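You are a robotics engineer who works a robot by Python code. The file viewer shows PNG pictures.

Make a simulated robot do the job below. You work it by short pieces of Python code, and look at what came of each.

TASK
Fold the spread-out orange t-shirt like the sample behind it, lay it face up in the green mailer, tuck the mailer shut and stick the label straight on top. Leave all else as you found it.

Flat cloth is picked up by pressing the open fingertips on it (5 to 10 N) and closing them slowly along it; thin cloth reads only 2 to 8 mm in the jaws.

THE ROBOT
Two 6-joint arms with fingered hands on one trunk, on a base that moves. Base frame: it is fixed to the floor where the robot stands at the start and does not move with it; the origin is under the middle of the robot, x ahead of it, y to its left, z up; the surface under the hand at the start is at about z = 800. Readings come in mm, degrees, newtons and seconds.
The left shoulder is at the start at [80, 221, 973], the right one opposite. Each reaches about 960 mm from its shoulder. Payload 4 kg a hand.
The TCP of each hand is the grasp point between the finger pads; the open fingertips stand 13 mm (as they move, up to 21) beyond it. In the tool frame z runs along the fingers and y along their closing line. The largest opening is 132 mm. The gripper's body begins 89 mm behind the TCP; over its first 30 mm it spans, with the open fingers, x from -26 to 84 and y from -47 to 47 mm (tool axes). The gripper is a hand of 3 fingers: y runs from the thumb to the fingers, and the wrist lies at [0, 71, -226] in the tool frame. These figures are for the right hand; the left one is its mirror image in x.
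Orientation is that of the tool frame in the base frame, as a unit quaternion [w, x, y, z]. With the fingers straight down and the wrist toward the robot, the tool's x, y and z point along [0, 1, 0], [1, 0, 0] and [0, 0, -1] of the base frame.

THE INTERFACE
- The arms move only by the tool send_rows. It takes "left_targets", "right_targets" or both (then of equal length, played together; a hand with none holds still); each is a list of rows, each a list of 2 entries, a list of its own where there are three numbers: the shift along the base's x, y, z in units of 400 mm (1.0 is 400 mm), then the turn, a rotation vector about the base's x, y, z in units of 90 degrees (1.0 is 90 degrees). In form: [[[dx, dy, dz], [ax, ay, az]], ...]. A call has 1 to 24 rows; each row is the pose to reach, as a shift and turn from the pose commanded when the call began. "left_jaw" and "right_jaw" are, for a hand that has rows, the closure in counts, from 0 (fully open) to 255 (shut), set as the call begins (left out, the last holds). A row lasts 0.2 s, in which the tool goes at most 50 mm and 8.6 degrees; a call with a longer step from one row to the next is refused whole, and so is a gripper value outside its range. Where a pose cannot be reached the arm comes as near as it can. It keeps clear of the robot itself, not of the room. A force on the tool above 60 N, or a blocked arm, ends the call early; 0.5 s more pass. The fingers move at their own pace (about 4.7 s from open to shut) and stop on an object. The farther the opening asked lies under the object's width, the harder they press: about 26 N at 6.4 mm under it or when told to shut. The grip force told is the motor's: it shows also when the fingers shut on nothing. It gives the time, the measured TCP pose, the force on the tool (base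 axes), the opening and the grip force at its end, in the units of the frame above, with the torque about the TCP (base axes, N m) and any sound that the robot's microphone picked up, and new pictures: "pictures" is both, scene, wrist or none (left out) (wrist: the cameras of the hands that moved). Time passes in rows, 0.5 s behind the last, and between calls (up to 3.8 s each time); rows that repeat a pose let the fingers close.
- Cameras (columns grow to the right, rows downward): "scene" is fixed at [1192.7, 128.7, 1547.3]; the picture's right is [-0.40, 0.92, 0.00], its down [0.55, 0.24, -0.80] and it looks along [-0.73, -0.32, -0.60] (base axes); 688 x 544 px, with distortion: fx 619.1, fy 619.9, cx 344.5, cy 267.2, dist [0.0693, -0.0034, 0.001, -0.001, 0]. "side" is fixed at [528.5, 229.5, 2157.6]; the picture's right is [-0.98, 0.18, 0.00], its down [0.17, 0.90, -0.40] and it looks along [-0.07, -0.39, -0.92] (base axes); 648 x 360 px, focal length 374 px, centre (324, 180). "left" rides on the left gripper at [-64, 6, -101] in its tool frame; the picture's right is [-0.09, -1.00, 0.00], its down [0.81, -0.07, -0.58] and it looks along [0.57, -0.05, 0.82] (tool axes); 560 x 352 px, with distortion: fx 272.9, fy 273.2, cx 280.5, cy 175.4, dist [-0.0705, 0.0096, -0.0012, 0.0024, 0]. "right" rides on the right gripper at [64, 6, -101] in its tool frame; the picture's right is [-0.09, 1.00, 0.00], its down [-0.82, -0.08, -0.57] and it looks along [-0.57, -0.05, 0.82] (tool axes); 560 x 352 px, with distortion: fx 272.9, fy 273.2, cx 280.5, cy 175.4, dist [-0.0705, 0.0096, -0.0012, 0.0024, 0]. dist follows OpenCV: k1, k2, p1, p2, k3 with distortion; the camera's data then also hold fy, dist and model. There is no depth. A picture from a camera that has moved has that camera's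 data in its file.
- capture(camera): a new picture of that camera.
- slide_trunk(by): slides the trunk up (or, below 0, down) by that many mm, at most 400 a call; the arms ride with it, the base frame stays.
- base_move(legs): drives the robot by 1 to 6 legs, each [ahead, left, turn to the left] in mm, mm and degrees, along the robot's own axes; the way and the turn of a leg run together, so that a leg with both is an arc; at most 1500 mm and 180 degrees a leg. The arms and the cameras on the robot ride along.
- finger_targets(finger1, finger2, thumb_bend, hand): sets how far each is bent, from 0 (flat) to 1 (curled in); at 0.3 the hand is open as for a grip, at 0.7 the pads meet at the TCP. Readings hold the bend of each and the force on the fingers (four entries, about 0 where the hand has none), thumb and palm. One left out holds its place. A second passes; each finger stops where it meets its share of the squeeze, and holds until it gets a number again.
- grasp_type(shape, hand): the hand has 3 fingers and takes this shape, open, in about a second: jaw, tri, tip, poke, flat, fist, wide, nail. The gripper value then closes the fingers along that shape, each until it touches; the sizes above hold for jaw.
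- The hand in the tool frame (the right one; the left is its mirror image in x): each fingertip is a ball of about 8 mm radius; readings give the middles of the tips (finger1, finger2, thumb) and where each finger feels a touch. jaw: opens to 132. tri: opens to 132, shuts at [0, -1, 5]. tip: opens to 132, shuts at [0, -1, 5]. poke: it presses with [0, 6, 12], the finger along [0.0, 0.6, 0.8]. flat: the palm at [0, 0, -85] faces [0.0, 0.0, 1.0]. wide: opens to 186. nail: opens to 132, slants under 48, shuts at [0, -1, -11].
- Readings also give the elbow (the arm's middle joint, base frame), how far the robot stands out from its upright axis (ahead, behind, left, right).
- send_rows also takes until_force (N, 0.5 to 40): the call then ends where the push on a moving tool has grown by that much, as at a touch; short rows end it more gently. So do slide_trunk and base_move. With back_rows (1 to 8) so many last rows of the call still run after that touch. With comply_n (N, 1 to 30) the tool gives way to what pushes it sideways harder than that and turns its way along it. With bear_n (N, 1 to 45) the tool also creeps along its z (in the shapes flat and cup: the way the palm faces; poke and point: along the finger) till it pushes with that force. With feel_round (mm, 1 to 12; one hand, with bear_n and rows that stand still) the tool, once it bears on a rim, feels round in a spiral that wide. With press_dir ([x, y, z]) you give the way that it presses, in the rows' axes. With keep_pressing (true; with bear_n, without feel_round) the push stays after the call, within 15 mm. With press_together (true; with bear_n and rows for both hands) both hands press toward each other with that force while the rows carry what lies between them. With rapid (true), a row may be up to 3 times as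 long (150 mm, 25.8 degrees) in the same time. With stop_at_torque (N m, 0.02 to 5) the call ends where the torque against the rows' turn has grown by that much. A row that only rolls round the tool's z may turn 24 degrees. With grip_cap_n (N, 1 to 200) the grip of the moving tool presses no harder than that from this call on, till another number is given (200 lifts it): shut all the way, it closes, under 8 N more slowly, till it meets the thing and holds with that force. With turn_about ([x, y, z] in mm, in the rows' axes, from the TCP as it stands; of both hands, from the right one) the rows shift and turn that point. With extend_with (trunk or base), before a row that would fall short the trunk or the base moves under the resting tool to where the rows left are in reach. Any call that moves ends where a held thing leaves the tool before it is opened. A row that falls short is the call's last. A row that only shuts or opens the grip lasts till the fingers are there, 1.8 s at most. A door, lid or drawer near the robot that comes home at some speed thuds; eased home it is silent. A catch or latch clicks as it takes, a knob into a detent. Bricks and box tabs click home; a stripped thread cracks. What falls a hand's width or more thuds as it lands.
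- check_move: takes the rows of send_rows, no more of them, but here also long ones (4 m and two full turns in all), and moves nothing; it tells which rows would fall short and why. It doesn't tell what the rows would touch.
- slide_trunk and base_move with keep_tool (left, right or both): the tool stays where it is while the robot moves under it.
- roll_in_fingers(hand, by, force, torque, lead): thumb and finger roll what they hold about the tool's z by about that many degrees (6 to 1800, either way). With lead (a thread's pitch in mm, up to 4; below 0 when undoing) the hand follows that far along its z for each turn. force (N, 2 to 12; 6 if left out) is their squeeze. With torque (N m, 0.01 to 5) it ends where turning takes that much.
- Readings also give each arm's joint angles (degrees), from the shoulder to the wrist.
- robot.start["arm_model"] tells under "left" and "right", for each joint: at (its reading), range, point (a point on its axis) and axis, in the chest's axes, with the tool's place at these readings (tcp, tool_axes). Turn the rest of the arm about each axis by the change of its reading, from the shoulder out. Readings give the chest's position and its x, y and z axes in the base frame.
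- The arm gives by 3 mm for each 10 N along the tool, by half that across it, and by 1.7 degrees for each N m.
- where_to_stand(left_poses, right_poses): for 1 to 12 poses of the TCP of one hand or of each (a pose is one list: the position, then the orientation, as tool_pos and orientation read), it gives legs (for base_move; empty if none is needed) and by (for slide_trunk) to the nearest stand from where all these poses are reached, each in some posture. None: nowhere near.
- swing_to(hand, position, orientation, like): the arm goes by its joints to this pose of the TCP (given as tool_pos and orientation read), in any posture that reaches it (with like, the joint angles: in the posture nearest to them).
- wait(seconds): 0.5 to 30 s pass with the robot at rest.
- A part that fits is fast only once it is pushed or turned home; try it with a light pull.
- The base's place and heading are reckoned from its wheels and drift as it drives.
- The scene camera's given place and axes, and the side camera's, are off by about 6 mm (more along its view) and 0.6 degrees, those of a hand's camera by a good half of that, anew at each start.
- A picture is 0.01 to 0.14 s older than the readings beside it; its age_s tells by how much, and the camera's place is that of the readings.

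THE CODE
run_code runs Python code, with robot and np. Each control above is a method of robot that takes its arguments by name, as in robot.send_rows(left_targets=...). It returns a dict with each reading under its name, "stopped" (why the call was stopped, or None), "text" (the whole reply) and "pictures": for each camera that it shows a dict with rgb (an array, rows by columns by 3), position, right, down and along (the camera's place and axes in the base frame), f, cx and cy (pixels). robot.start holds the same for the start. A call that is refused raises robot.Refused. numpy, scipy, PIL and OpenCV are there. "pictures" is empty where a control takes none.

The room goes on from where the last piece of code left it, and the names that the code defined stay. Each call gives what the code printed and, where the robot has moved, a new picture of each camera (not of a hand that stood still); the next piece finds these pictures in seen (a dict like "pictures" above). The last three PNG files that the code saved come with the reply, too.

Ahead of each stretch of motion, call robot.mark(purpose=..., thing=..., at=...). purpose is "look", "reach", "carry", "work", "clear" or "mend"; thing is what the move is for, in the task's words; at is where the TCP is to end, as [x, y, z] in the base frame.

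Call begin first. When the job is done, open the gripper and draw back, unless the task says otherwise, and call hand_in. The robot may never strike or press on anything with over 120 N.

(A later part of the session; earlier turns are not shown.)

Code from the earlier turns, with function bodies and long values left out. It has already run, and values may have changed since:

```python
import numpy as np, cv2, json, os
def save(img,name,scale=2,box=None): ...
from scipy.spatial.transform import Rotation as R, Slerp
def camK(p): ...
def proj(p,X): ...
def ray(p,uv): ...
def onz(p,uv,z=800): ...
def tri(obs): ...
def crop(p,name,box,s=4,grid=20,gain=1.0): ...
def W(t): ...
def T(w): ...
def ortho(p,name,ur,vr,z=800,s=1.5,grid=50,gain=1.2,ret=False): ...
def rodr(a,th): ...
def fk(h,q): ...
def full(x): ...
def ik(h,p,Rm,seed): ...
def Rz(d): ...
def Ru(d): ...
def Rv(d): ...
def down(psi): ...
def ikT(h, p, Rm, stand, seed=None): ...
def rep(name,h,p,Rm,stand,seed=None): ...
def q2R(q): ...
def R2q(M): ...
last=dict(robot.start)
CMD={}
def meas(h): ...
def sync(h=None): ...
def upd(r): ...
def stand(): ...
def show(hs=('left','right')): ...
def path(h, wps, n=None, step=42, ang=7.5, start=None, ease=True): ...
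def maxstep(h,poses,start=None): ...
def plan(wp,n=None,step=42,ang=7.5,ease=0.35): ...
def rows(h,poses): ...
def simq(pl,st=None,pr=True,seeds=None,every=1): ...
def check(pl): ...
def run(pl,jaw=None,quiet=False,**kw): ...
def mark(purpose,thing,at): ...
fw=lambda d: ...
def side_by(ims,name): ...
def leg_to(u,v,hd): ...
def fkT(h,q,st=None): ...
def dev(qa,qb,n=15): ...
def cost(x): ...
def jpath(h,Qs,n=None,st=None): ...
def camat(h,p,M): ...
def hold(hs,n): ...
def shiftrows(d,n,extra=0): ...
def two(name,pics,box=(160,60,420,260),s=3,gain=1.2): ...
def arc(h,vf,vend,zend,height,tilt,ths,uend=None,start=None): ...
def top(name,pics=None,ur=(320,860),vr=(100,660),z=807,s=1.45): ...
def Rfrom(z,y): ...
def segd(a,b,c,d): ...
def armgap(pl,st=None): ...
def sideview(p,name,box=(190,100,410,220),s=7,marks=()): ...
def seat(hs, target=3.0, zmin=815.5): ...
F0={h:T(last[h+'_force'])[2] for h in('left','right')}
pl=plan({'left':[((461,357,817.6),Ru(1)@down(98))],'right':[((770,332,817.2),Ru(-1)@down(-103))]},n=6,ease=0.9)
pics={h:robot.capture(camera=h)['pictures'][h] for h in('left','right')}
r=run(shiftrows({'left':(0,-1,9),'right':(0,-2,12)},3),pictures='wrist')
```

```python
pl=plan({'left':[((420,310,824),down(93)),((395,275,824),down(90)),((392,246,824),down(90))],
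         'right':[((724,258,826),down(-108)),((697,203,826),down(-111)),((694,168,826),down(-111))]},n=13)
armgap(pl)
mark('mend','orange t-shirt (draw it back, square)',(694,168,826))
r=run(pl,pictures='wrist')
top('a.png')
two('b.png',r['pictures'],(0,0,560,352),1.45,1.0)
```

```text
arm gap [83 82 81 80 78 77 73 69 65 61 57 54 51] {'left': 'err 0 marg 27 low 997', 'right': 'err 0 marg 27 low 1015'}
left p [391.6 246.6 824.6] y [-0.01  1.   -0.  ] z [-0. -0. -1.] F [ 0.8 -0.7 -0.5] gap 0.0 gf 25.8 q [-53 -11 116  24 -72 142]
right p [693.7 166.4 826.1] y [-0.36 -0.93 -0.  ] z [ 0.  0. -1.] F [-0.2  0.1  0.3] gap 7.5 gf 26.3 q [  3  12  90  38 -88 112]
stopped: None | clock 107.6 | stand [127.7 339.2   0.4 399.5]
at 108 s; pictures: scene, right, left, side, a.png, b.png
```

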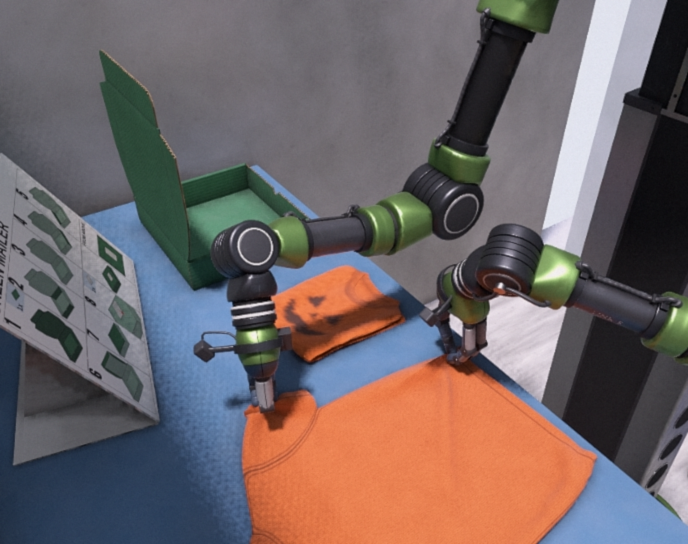

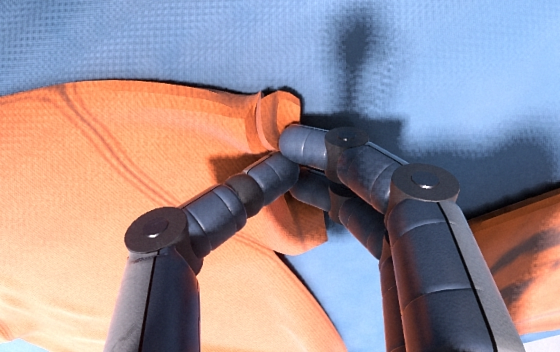

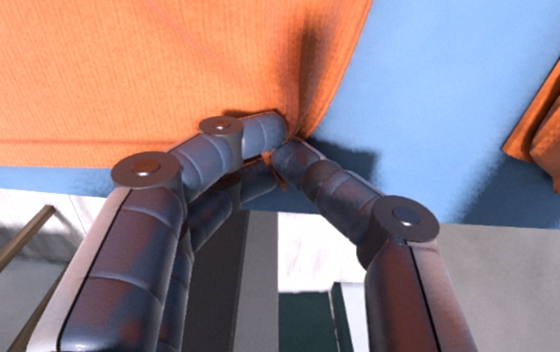

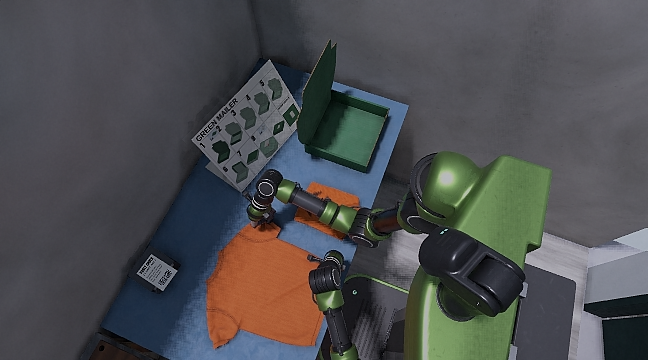

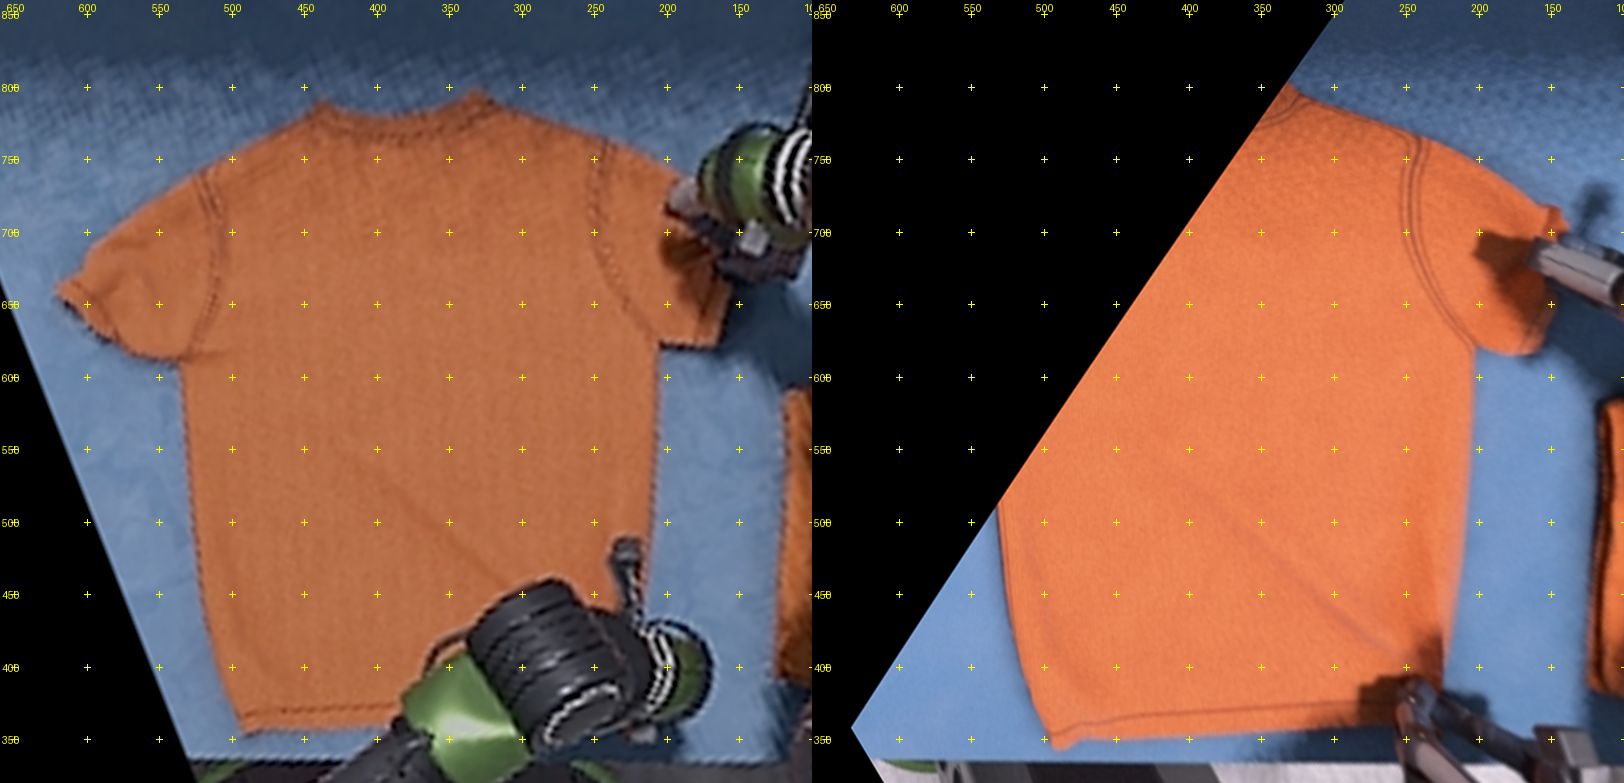

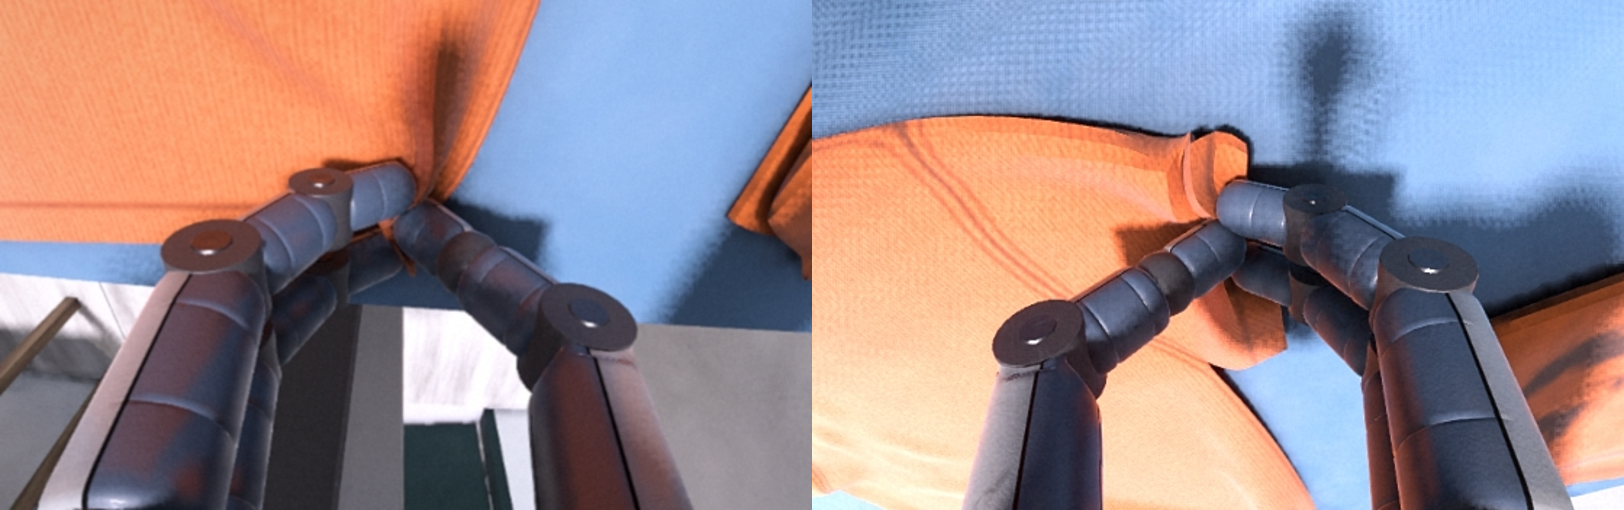

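```python
def arc2(h,pend,height,Mend,ths):
    p0,M0=CMD[h]; sl=Slerp([0,1],R.from_matrix([M0,Mend])); out=[]
    for t in ths:
        c=(1-np.cos(np.radians(t)))/2
        out.append((p0+(np.array(pend)-p0)*c+[0,0,height*np.sin(np.radians(t))],sl(t/180).as_matrix()))
    return out
ths=np.linspace(0,180,19)[1:]
F2={'left':arc2('left',(391,303,828),24,Ru(-35)@down(90),ths),'right':arc2('right',(688,388,830),88,Ru(-35)@down(-85),ths)}
print([maxstep(h,v) for h,v in F2.items()]); armgap(F2)
mark('work','orange t-shirt (fold right side in)',F2['right'][-1][0])
r=run(F2,pictures='wrist')
top('a.png')
two('b.png',r['pictures'],(0,0,560,352),1.45,1.0)
```

```text
[np.float64(0.23011176857330748), np.float64(0.39147921857092993)]
arm gap [53 54 55 55 54 54 53 53 53 53 54 55 57 60 62 64 67 71] {'left': 'err 0 marg 23 low 972', 'right': 'err 0 marg 12 low 1017'}
left p [390.4 303.3 828.4] y [-0.    0.82 -0.58] z [-0.   -0.58 -0.82] F [ 0.7 -1.1 -0.4] gap 0.0 gf 25.6 q [-22 -28 115  75 -69  93]
right p [688.2 387.  830. ] y [ 0.09 -0.82  0.57] z [ 0.   -0.57 -0.82] F [-0.5 -0.7  1.6] gap 6.9 gf 26.0 q [-35  35  55   6 -90 121]
stopped: None | clock 112.6 | stand [127.6 340.8   0.4 399.5]
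at 113 s; pictures: scene, right, left, side, a.png, b.png
```

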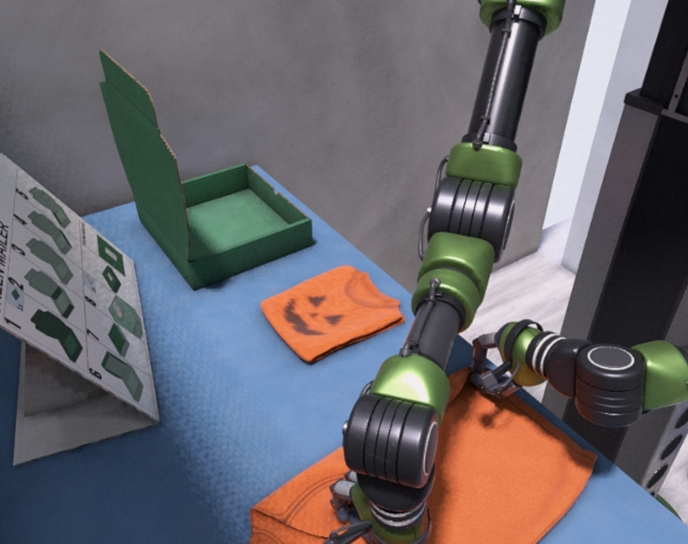

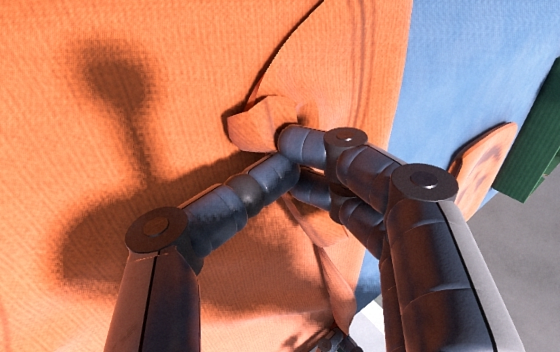

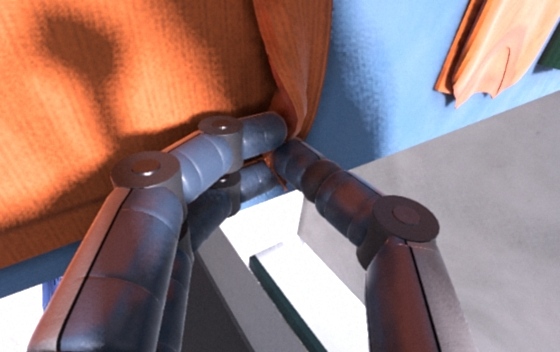

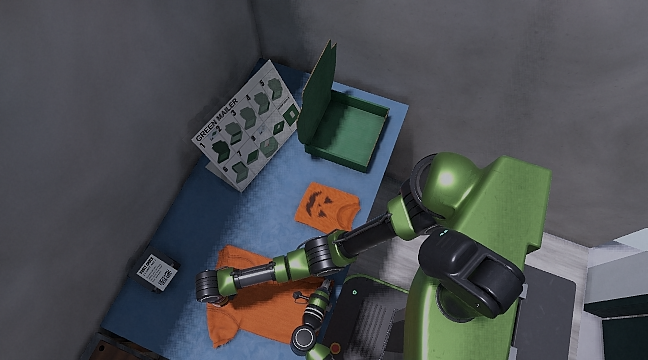

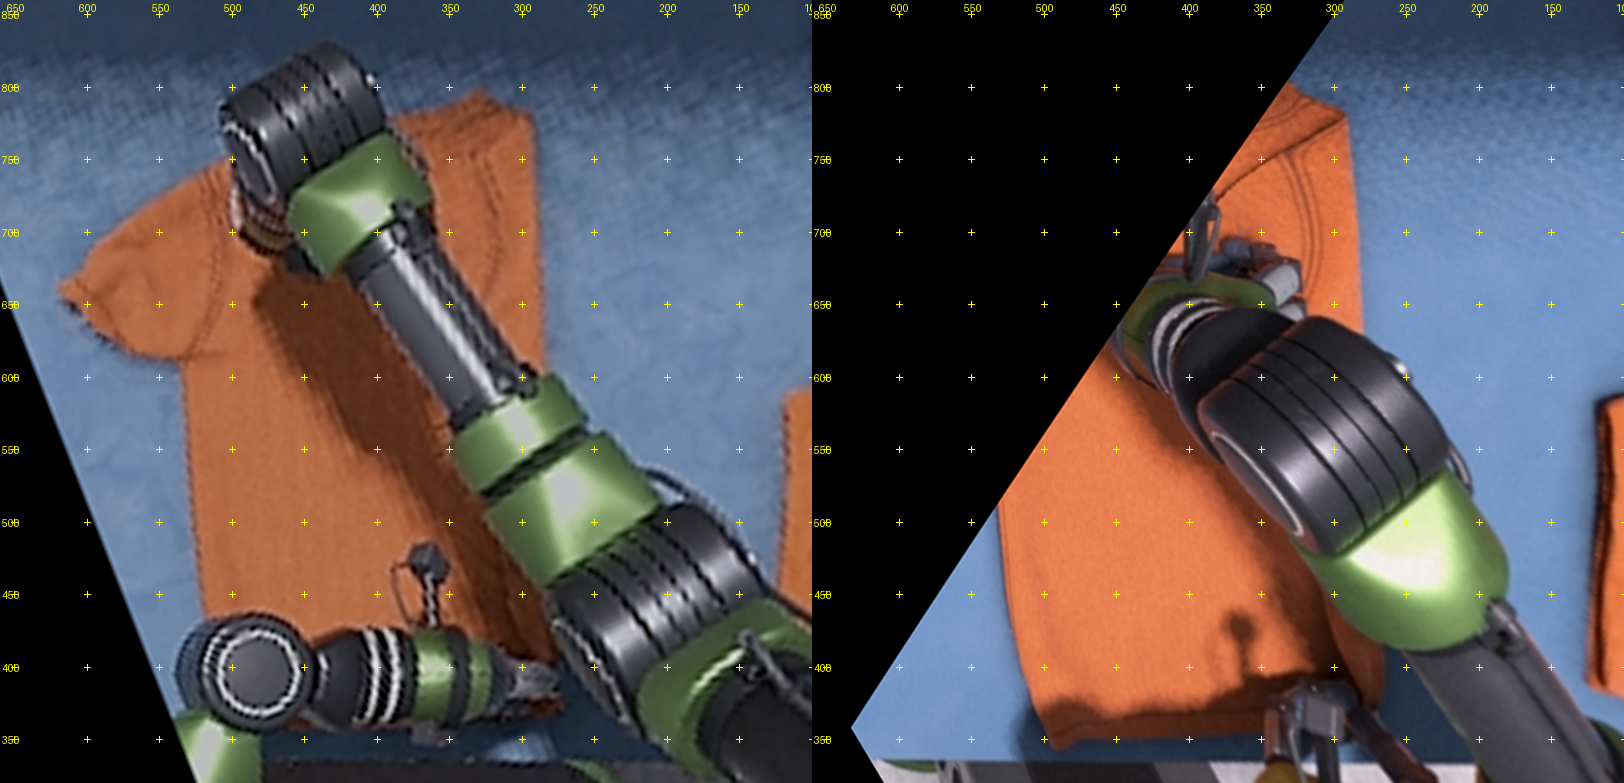

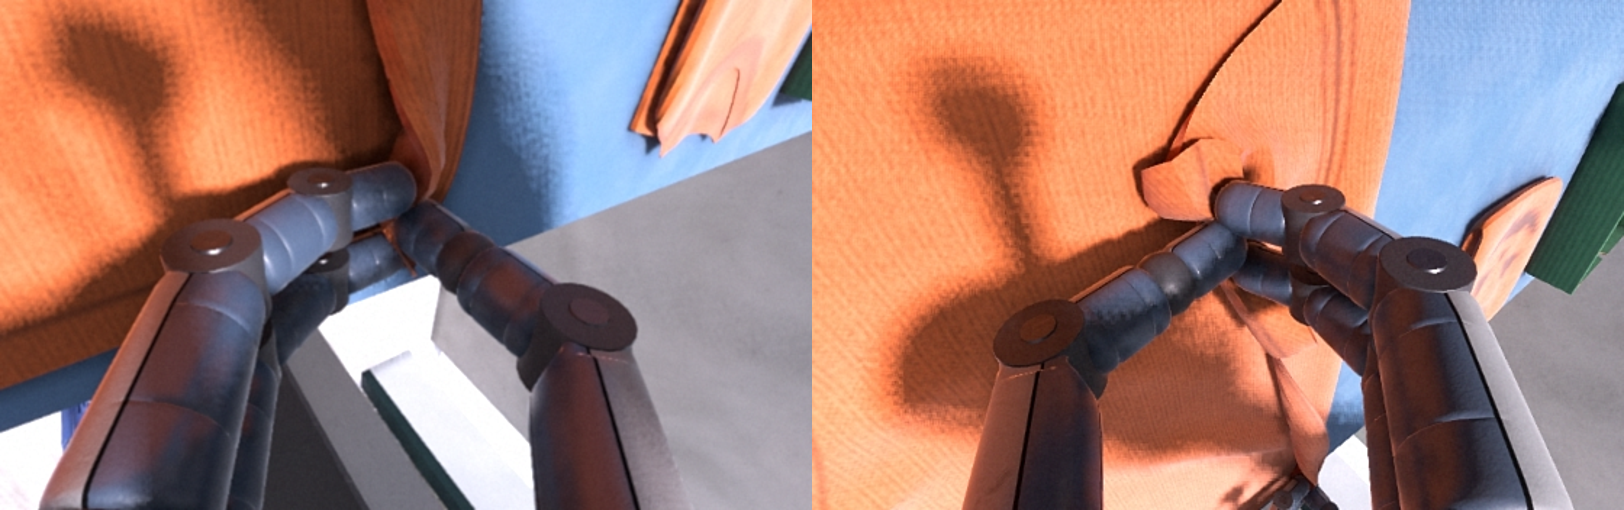

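```python
P11=dict(seen)
a=ortho(P11['left'],None,(340,520),(220,400),806,4.2,20,1.5,True)
b=ortho(P11['right'],None,(380,780),(220,440),806,1.9,20,1.0,True)
side_by([a,b],'a.png')
crop(P11['scene'],'b.png',(420,320,560,440),8,0,1.4)
```

```text
at 113 s; pictures: a.png, b.png
```

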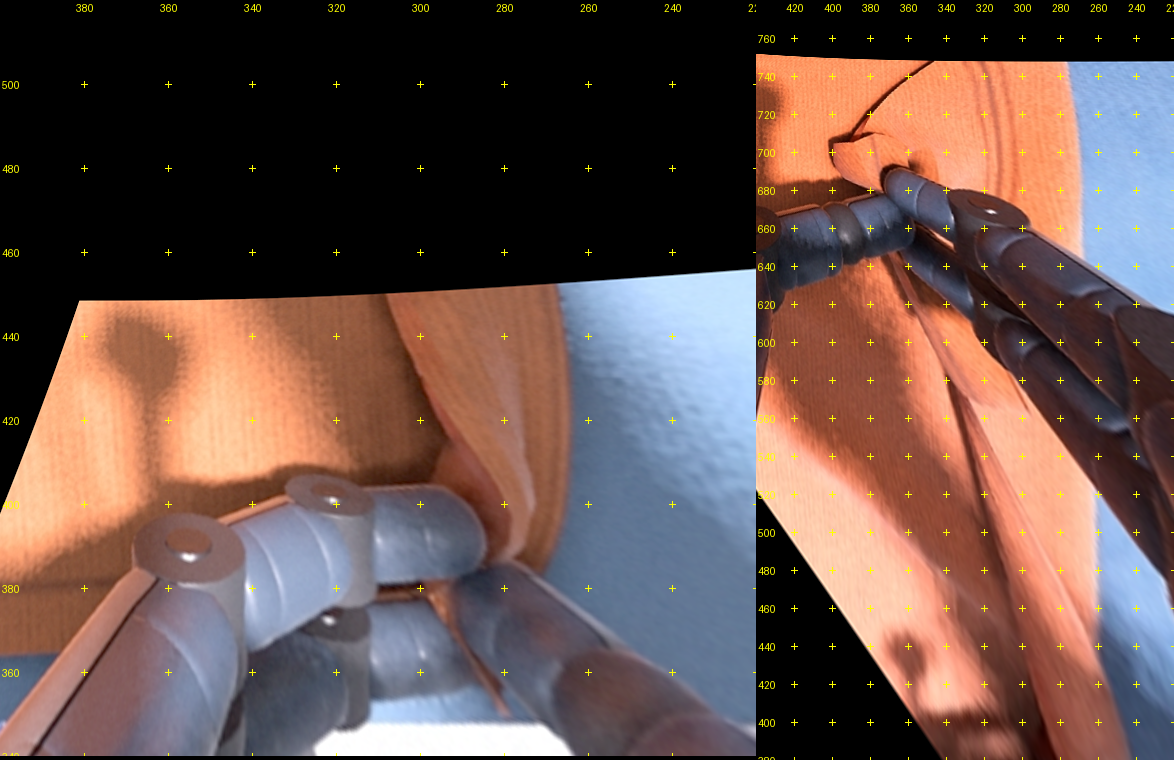

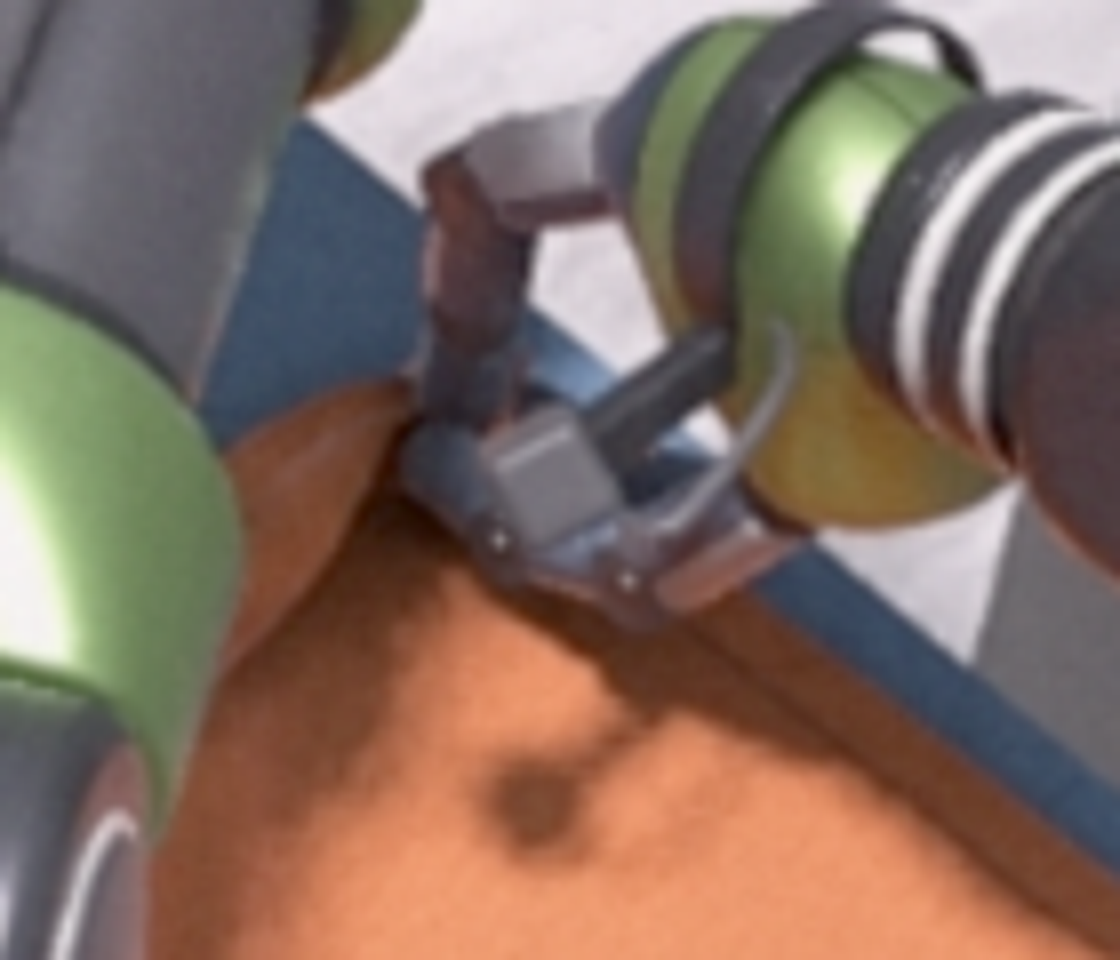

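```python
ML,MR=CMD['left'][1],CMD['right'][1]
r=run(plan({'left':[((391,321,827),ML)],'right':[((688,389,827),MR)]},n=3),quiet=True)
mark('clear','orange t-shirt (right side)',(688,405,865))
r=run(plan({'left':[((391,323,832),ML)],'right':[((688,391,833),MR)]},n=4,ease=0),jaw={'left':205,'right':205},quiet=True)
pl=plan({'left':[((391,345,852),ML),((386,420,875),Ru(-18)@down(90)),((383,492,856),down(85))],
         'right':[((688,412,855),MR),((675,500,880),Ru(-15)@down(-88)),((660,578,856),down(-90))]},n=12)
armgap(pl)
mark('reach','orange t-shirt (left sleeve and hem corner)',(660,578,856))
r=run(pl,pictures='wrist')
a=ortho(r['pictures']['left'],None,(320,470),(410,580),806,4.5,20,1.0,True)
b=ortho(r['pictures']['right'],None,(580,730),(490,660),806,4.5,20,1.0,True)
side_by([a,b],'a.png')
top('b.png')
```

```text
arm gap [81 81 79 78 78 80 84 87 87 86 85 84] {'left': 'err 0 marg 10 low 986', 'right': 'err 0 marg 23 low 1069'}
left p [382.8 492.7 856.2] y [ 0.09  1.   -0.  ] z [-0. -0. -1.] F [-0.2 -1.  -0.4] gap 26.7 gf 0.0 q [   0  -31  135   42 -104   95]
right p [659.6 577.3 855.8] y [ 0. -1.  0.] z [ 0.01 -0.   -1.  ] F [ 0.3 -0.5 -0.1] gap 24.6 gf 0.0 q [-40  35  59  31 -69 126]
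stopped: None | clock 118.0 | stand [127.6 341.1   0.4 399.5]
at 118 s; pictures: scene, right, left, side, a.png, b.png
```

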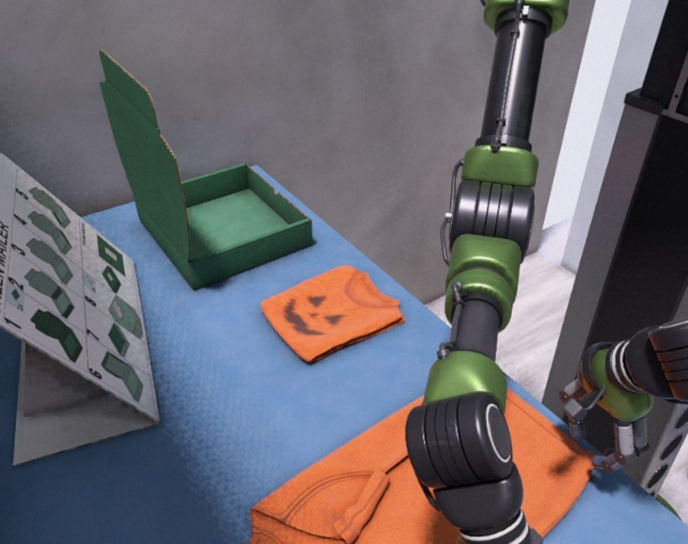

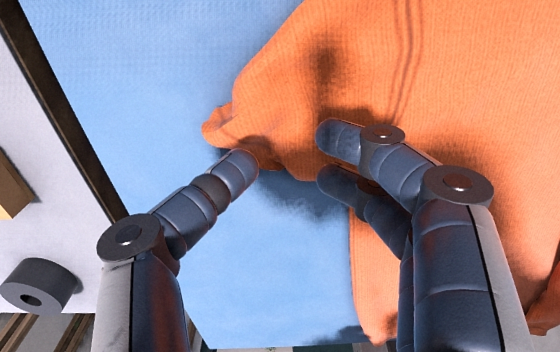

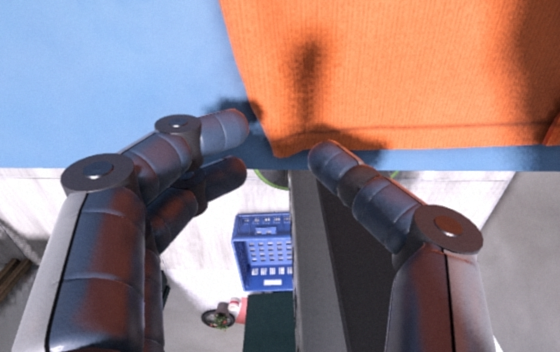

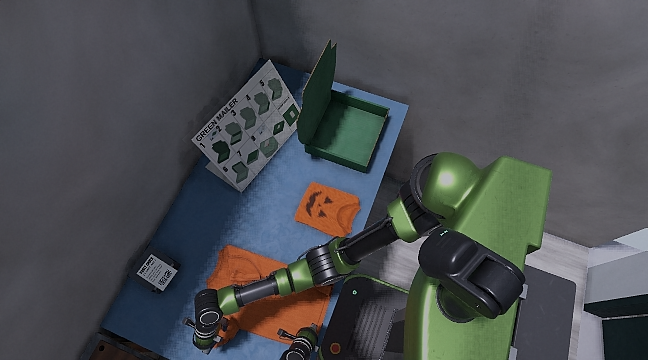

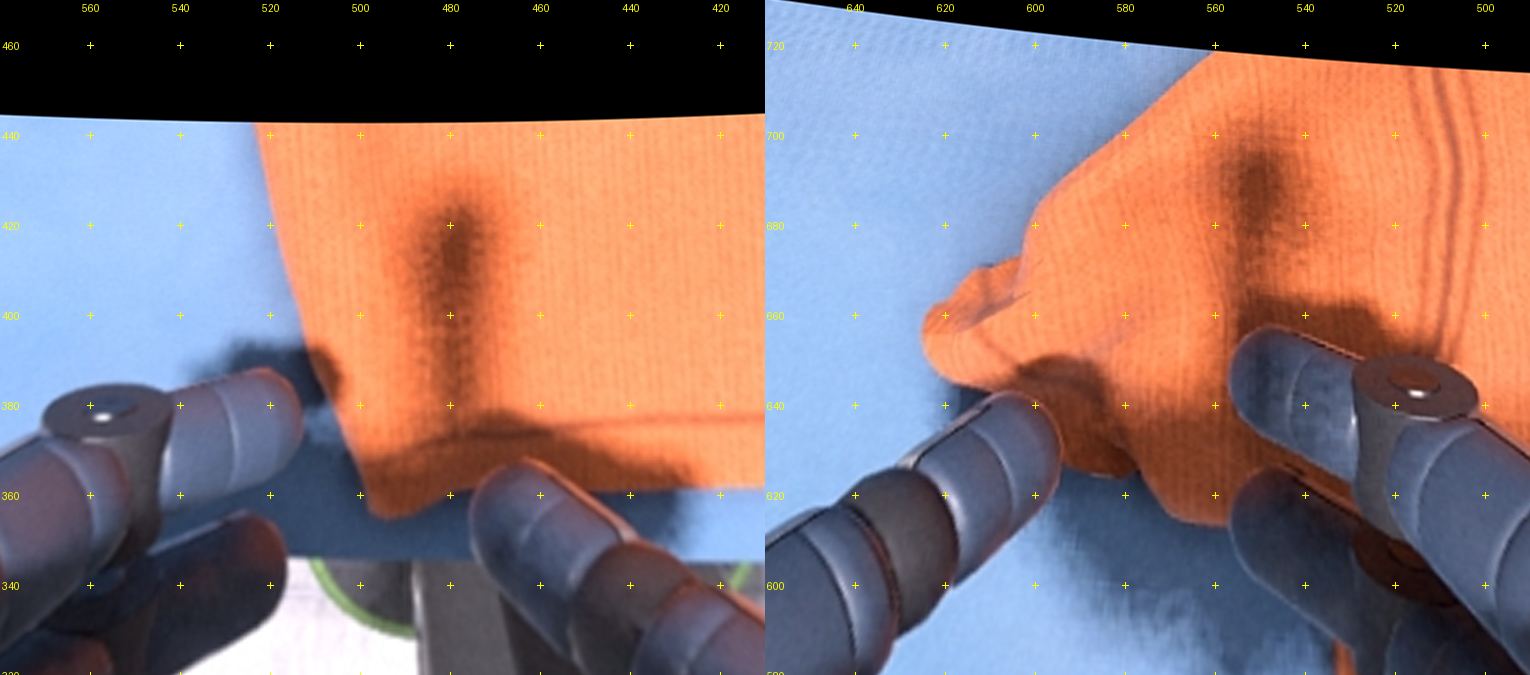

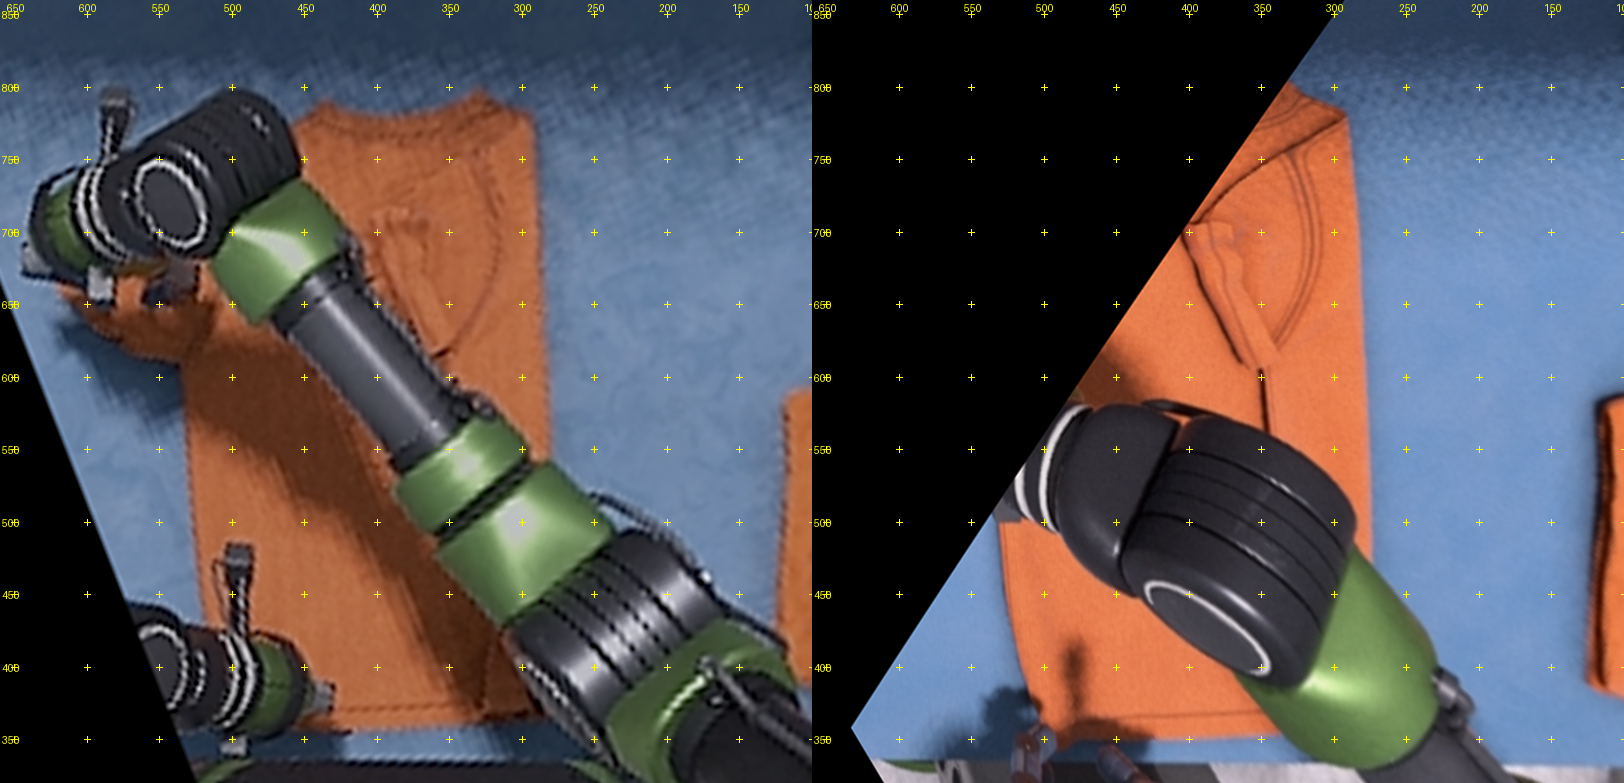

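```python
F0={h:T(last[h+'_force'])[2] for h in('left','right')}
pl=plan({'left':[((388,496,835),down(100)),((389,494,816.8),Ru(0.5)@down(103))],'right':[((660,589,835),down(-90)),((660,590,817.5),Ru(-1)@down(-90))]},n=7,ease=0.8)
armgap(pl)
r=run(pl,jaw={'left':218,'right':180},pictures='wrist')
p0=r['pictures']
two('a.png',p0)
```

```text
arm gap [84 84 83 84 85 86 87] {'left': 'err 0 marg 11 low 1030', 'right': 'err 0 marg 45 low 1044'}
left p [388.6 494.2 817. ] y [-0.23  0.97  0.01] z [-0.    0.01 -1.  ] F [ 0.  -0.2  0.3] gap 18.9 gf 0.0 q [  0 -34 130  38 -86 104]
right p [659.3 589.2 818.4] y [ 0.   -1.    0.02] z [ 0.01 -0.02 -1.  ] F [ 0.1 -0.9  2.2] gap 37.2 gf 0.1 q [-42  39  48  32 -62 122]
stopped: None | clock 119.9 | stand [127.3 341.1   0.4 399.5]
at 120 s; pictures: scene, right, left, side, a.png
```

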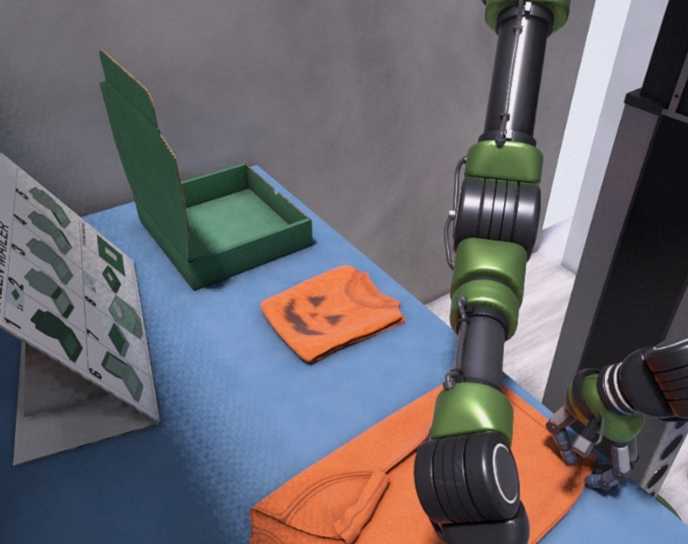

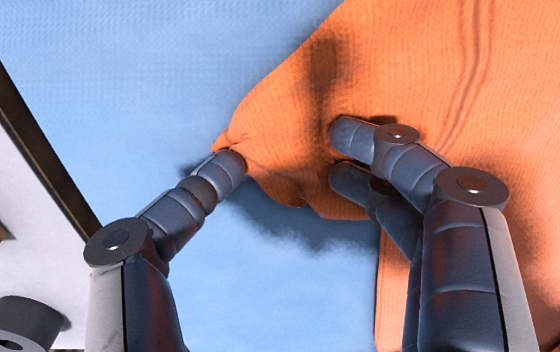

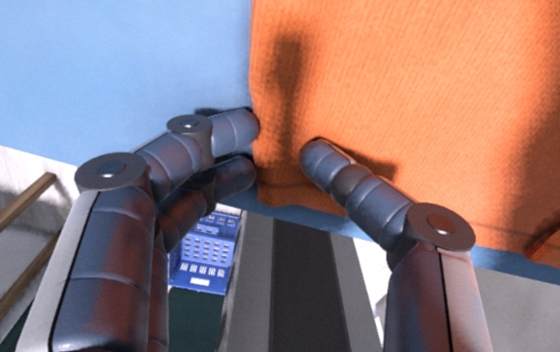

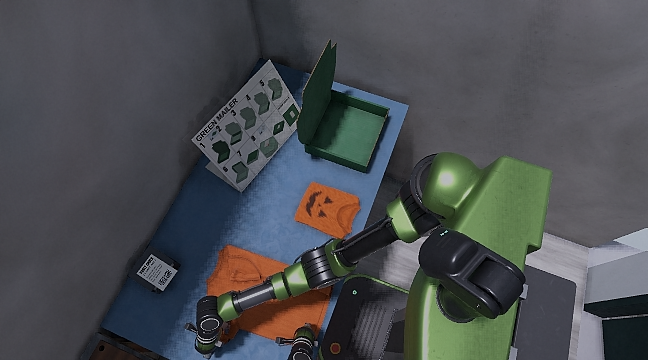

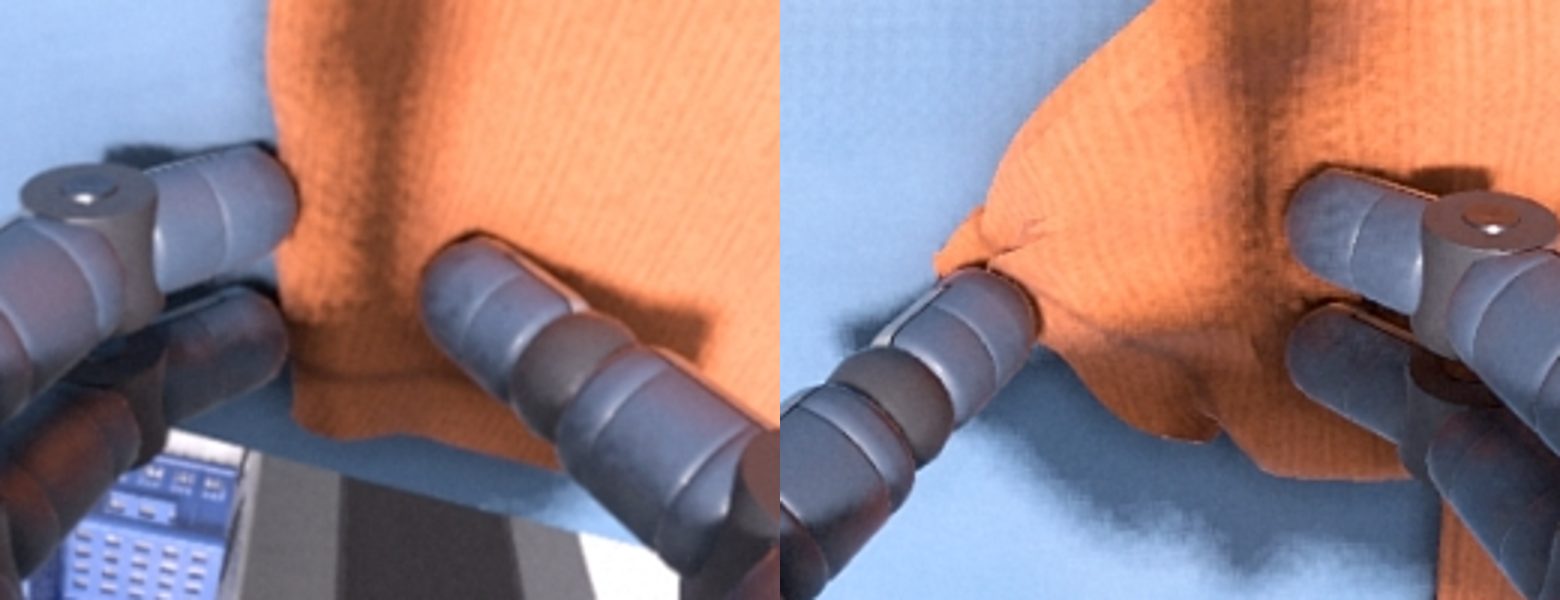

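```python
mark('work','orange t-shirt (pinch left side)',CMD['right'][0])
r=run(shiftrows({'left':(1,-3,-1.2),'right':(0,-8,-0.6)},6,2),jaw={'left':255,'right':255},pictures='wrist')
two('a.png',r['pictures'])
r=run(shiftrows({'left':(0,0,9),'right':(0,0,12)},3),pictures='wrist')
two('b.png',r['pictures'])
for h in('left','right'): print(last[h+'_fingertips'])
top('c.png')
```

```text
left p [389.4 491.3 816.7] y [-0.23  0.97  0.01] z [-0.    0.01 -1.  ] F [-0.3 -1.2  2.8] gap 0.0 gf 26.2 q [ -1 -34 130  38 -86 105]
right p [660.2 581.1 818.3] y [ 0.   -1.    0.02] z [ 0.01 -0.02 -1.  ] F [-0.4 -1.1  2.2] gap 0.0 gf 25.9 q [-41  38  50  32 -63 122]
stopped: None | clock 122.1 | stand [127.1 340.8   0.4 399.5]
left p [390.  491.5 824.7] y [-0.23  0.97  0.01] z [-0.    0.01 -1.  ] F [ 0.1 -0.3 -0.7] gap 0.0 gf 26.1 q [ -2 -34 132  38 -87 106]
right p [660.1 580.6 828.6] y [ 0.   -1.    0.02] z [ 0.01 -0.02 -1.  ] F [ 0.2 -0.3 -0.6] gap 0.0 gf 25.7 q [-41  37  52  31 -65 124]
stopped: None | clock 123.3 | stand [127.4 341.2   0.4 399.5]
[[-11.8, 5.0, 5.8], [11.5, 4.4, 4.8], [-0.4, -7.6, 4.2]]
[[12.5, 3.1, 6.0], [-11.7, 5.1, 6.4], [0.1, -8.1, 4.6]]
at 123 s; pictures: scene, right, left, side, a.png, b.png, c.png
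```

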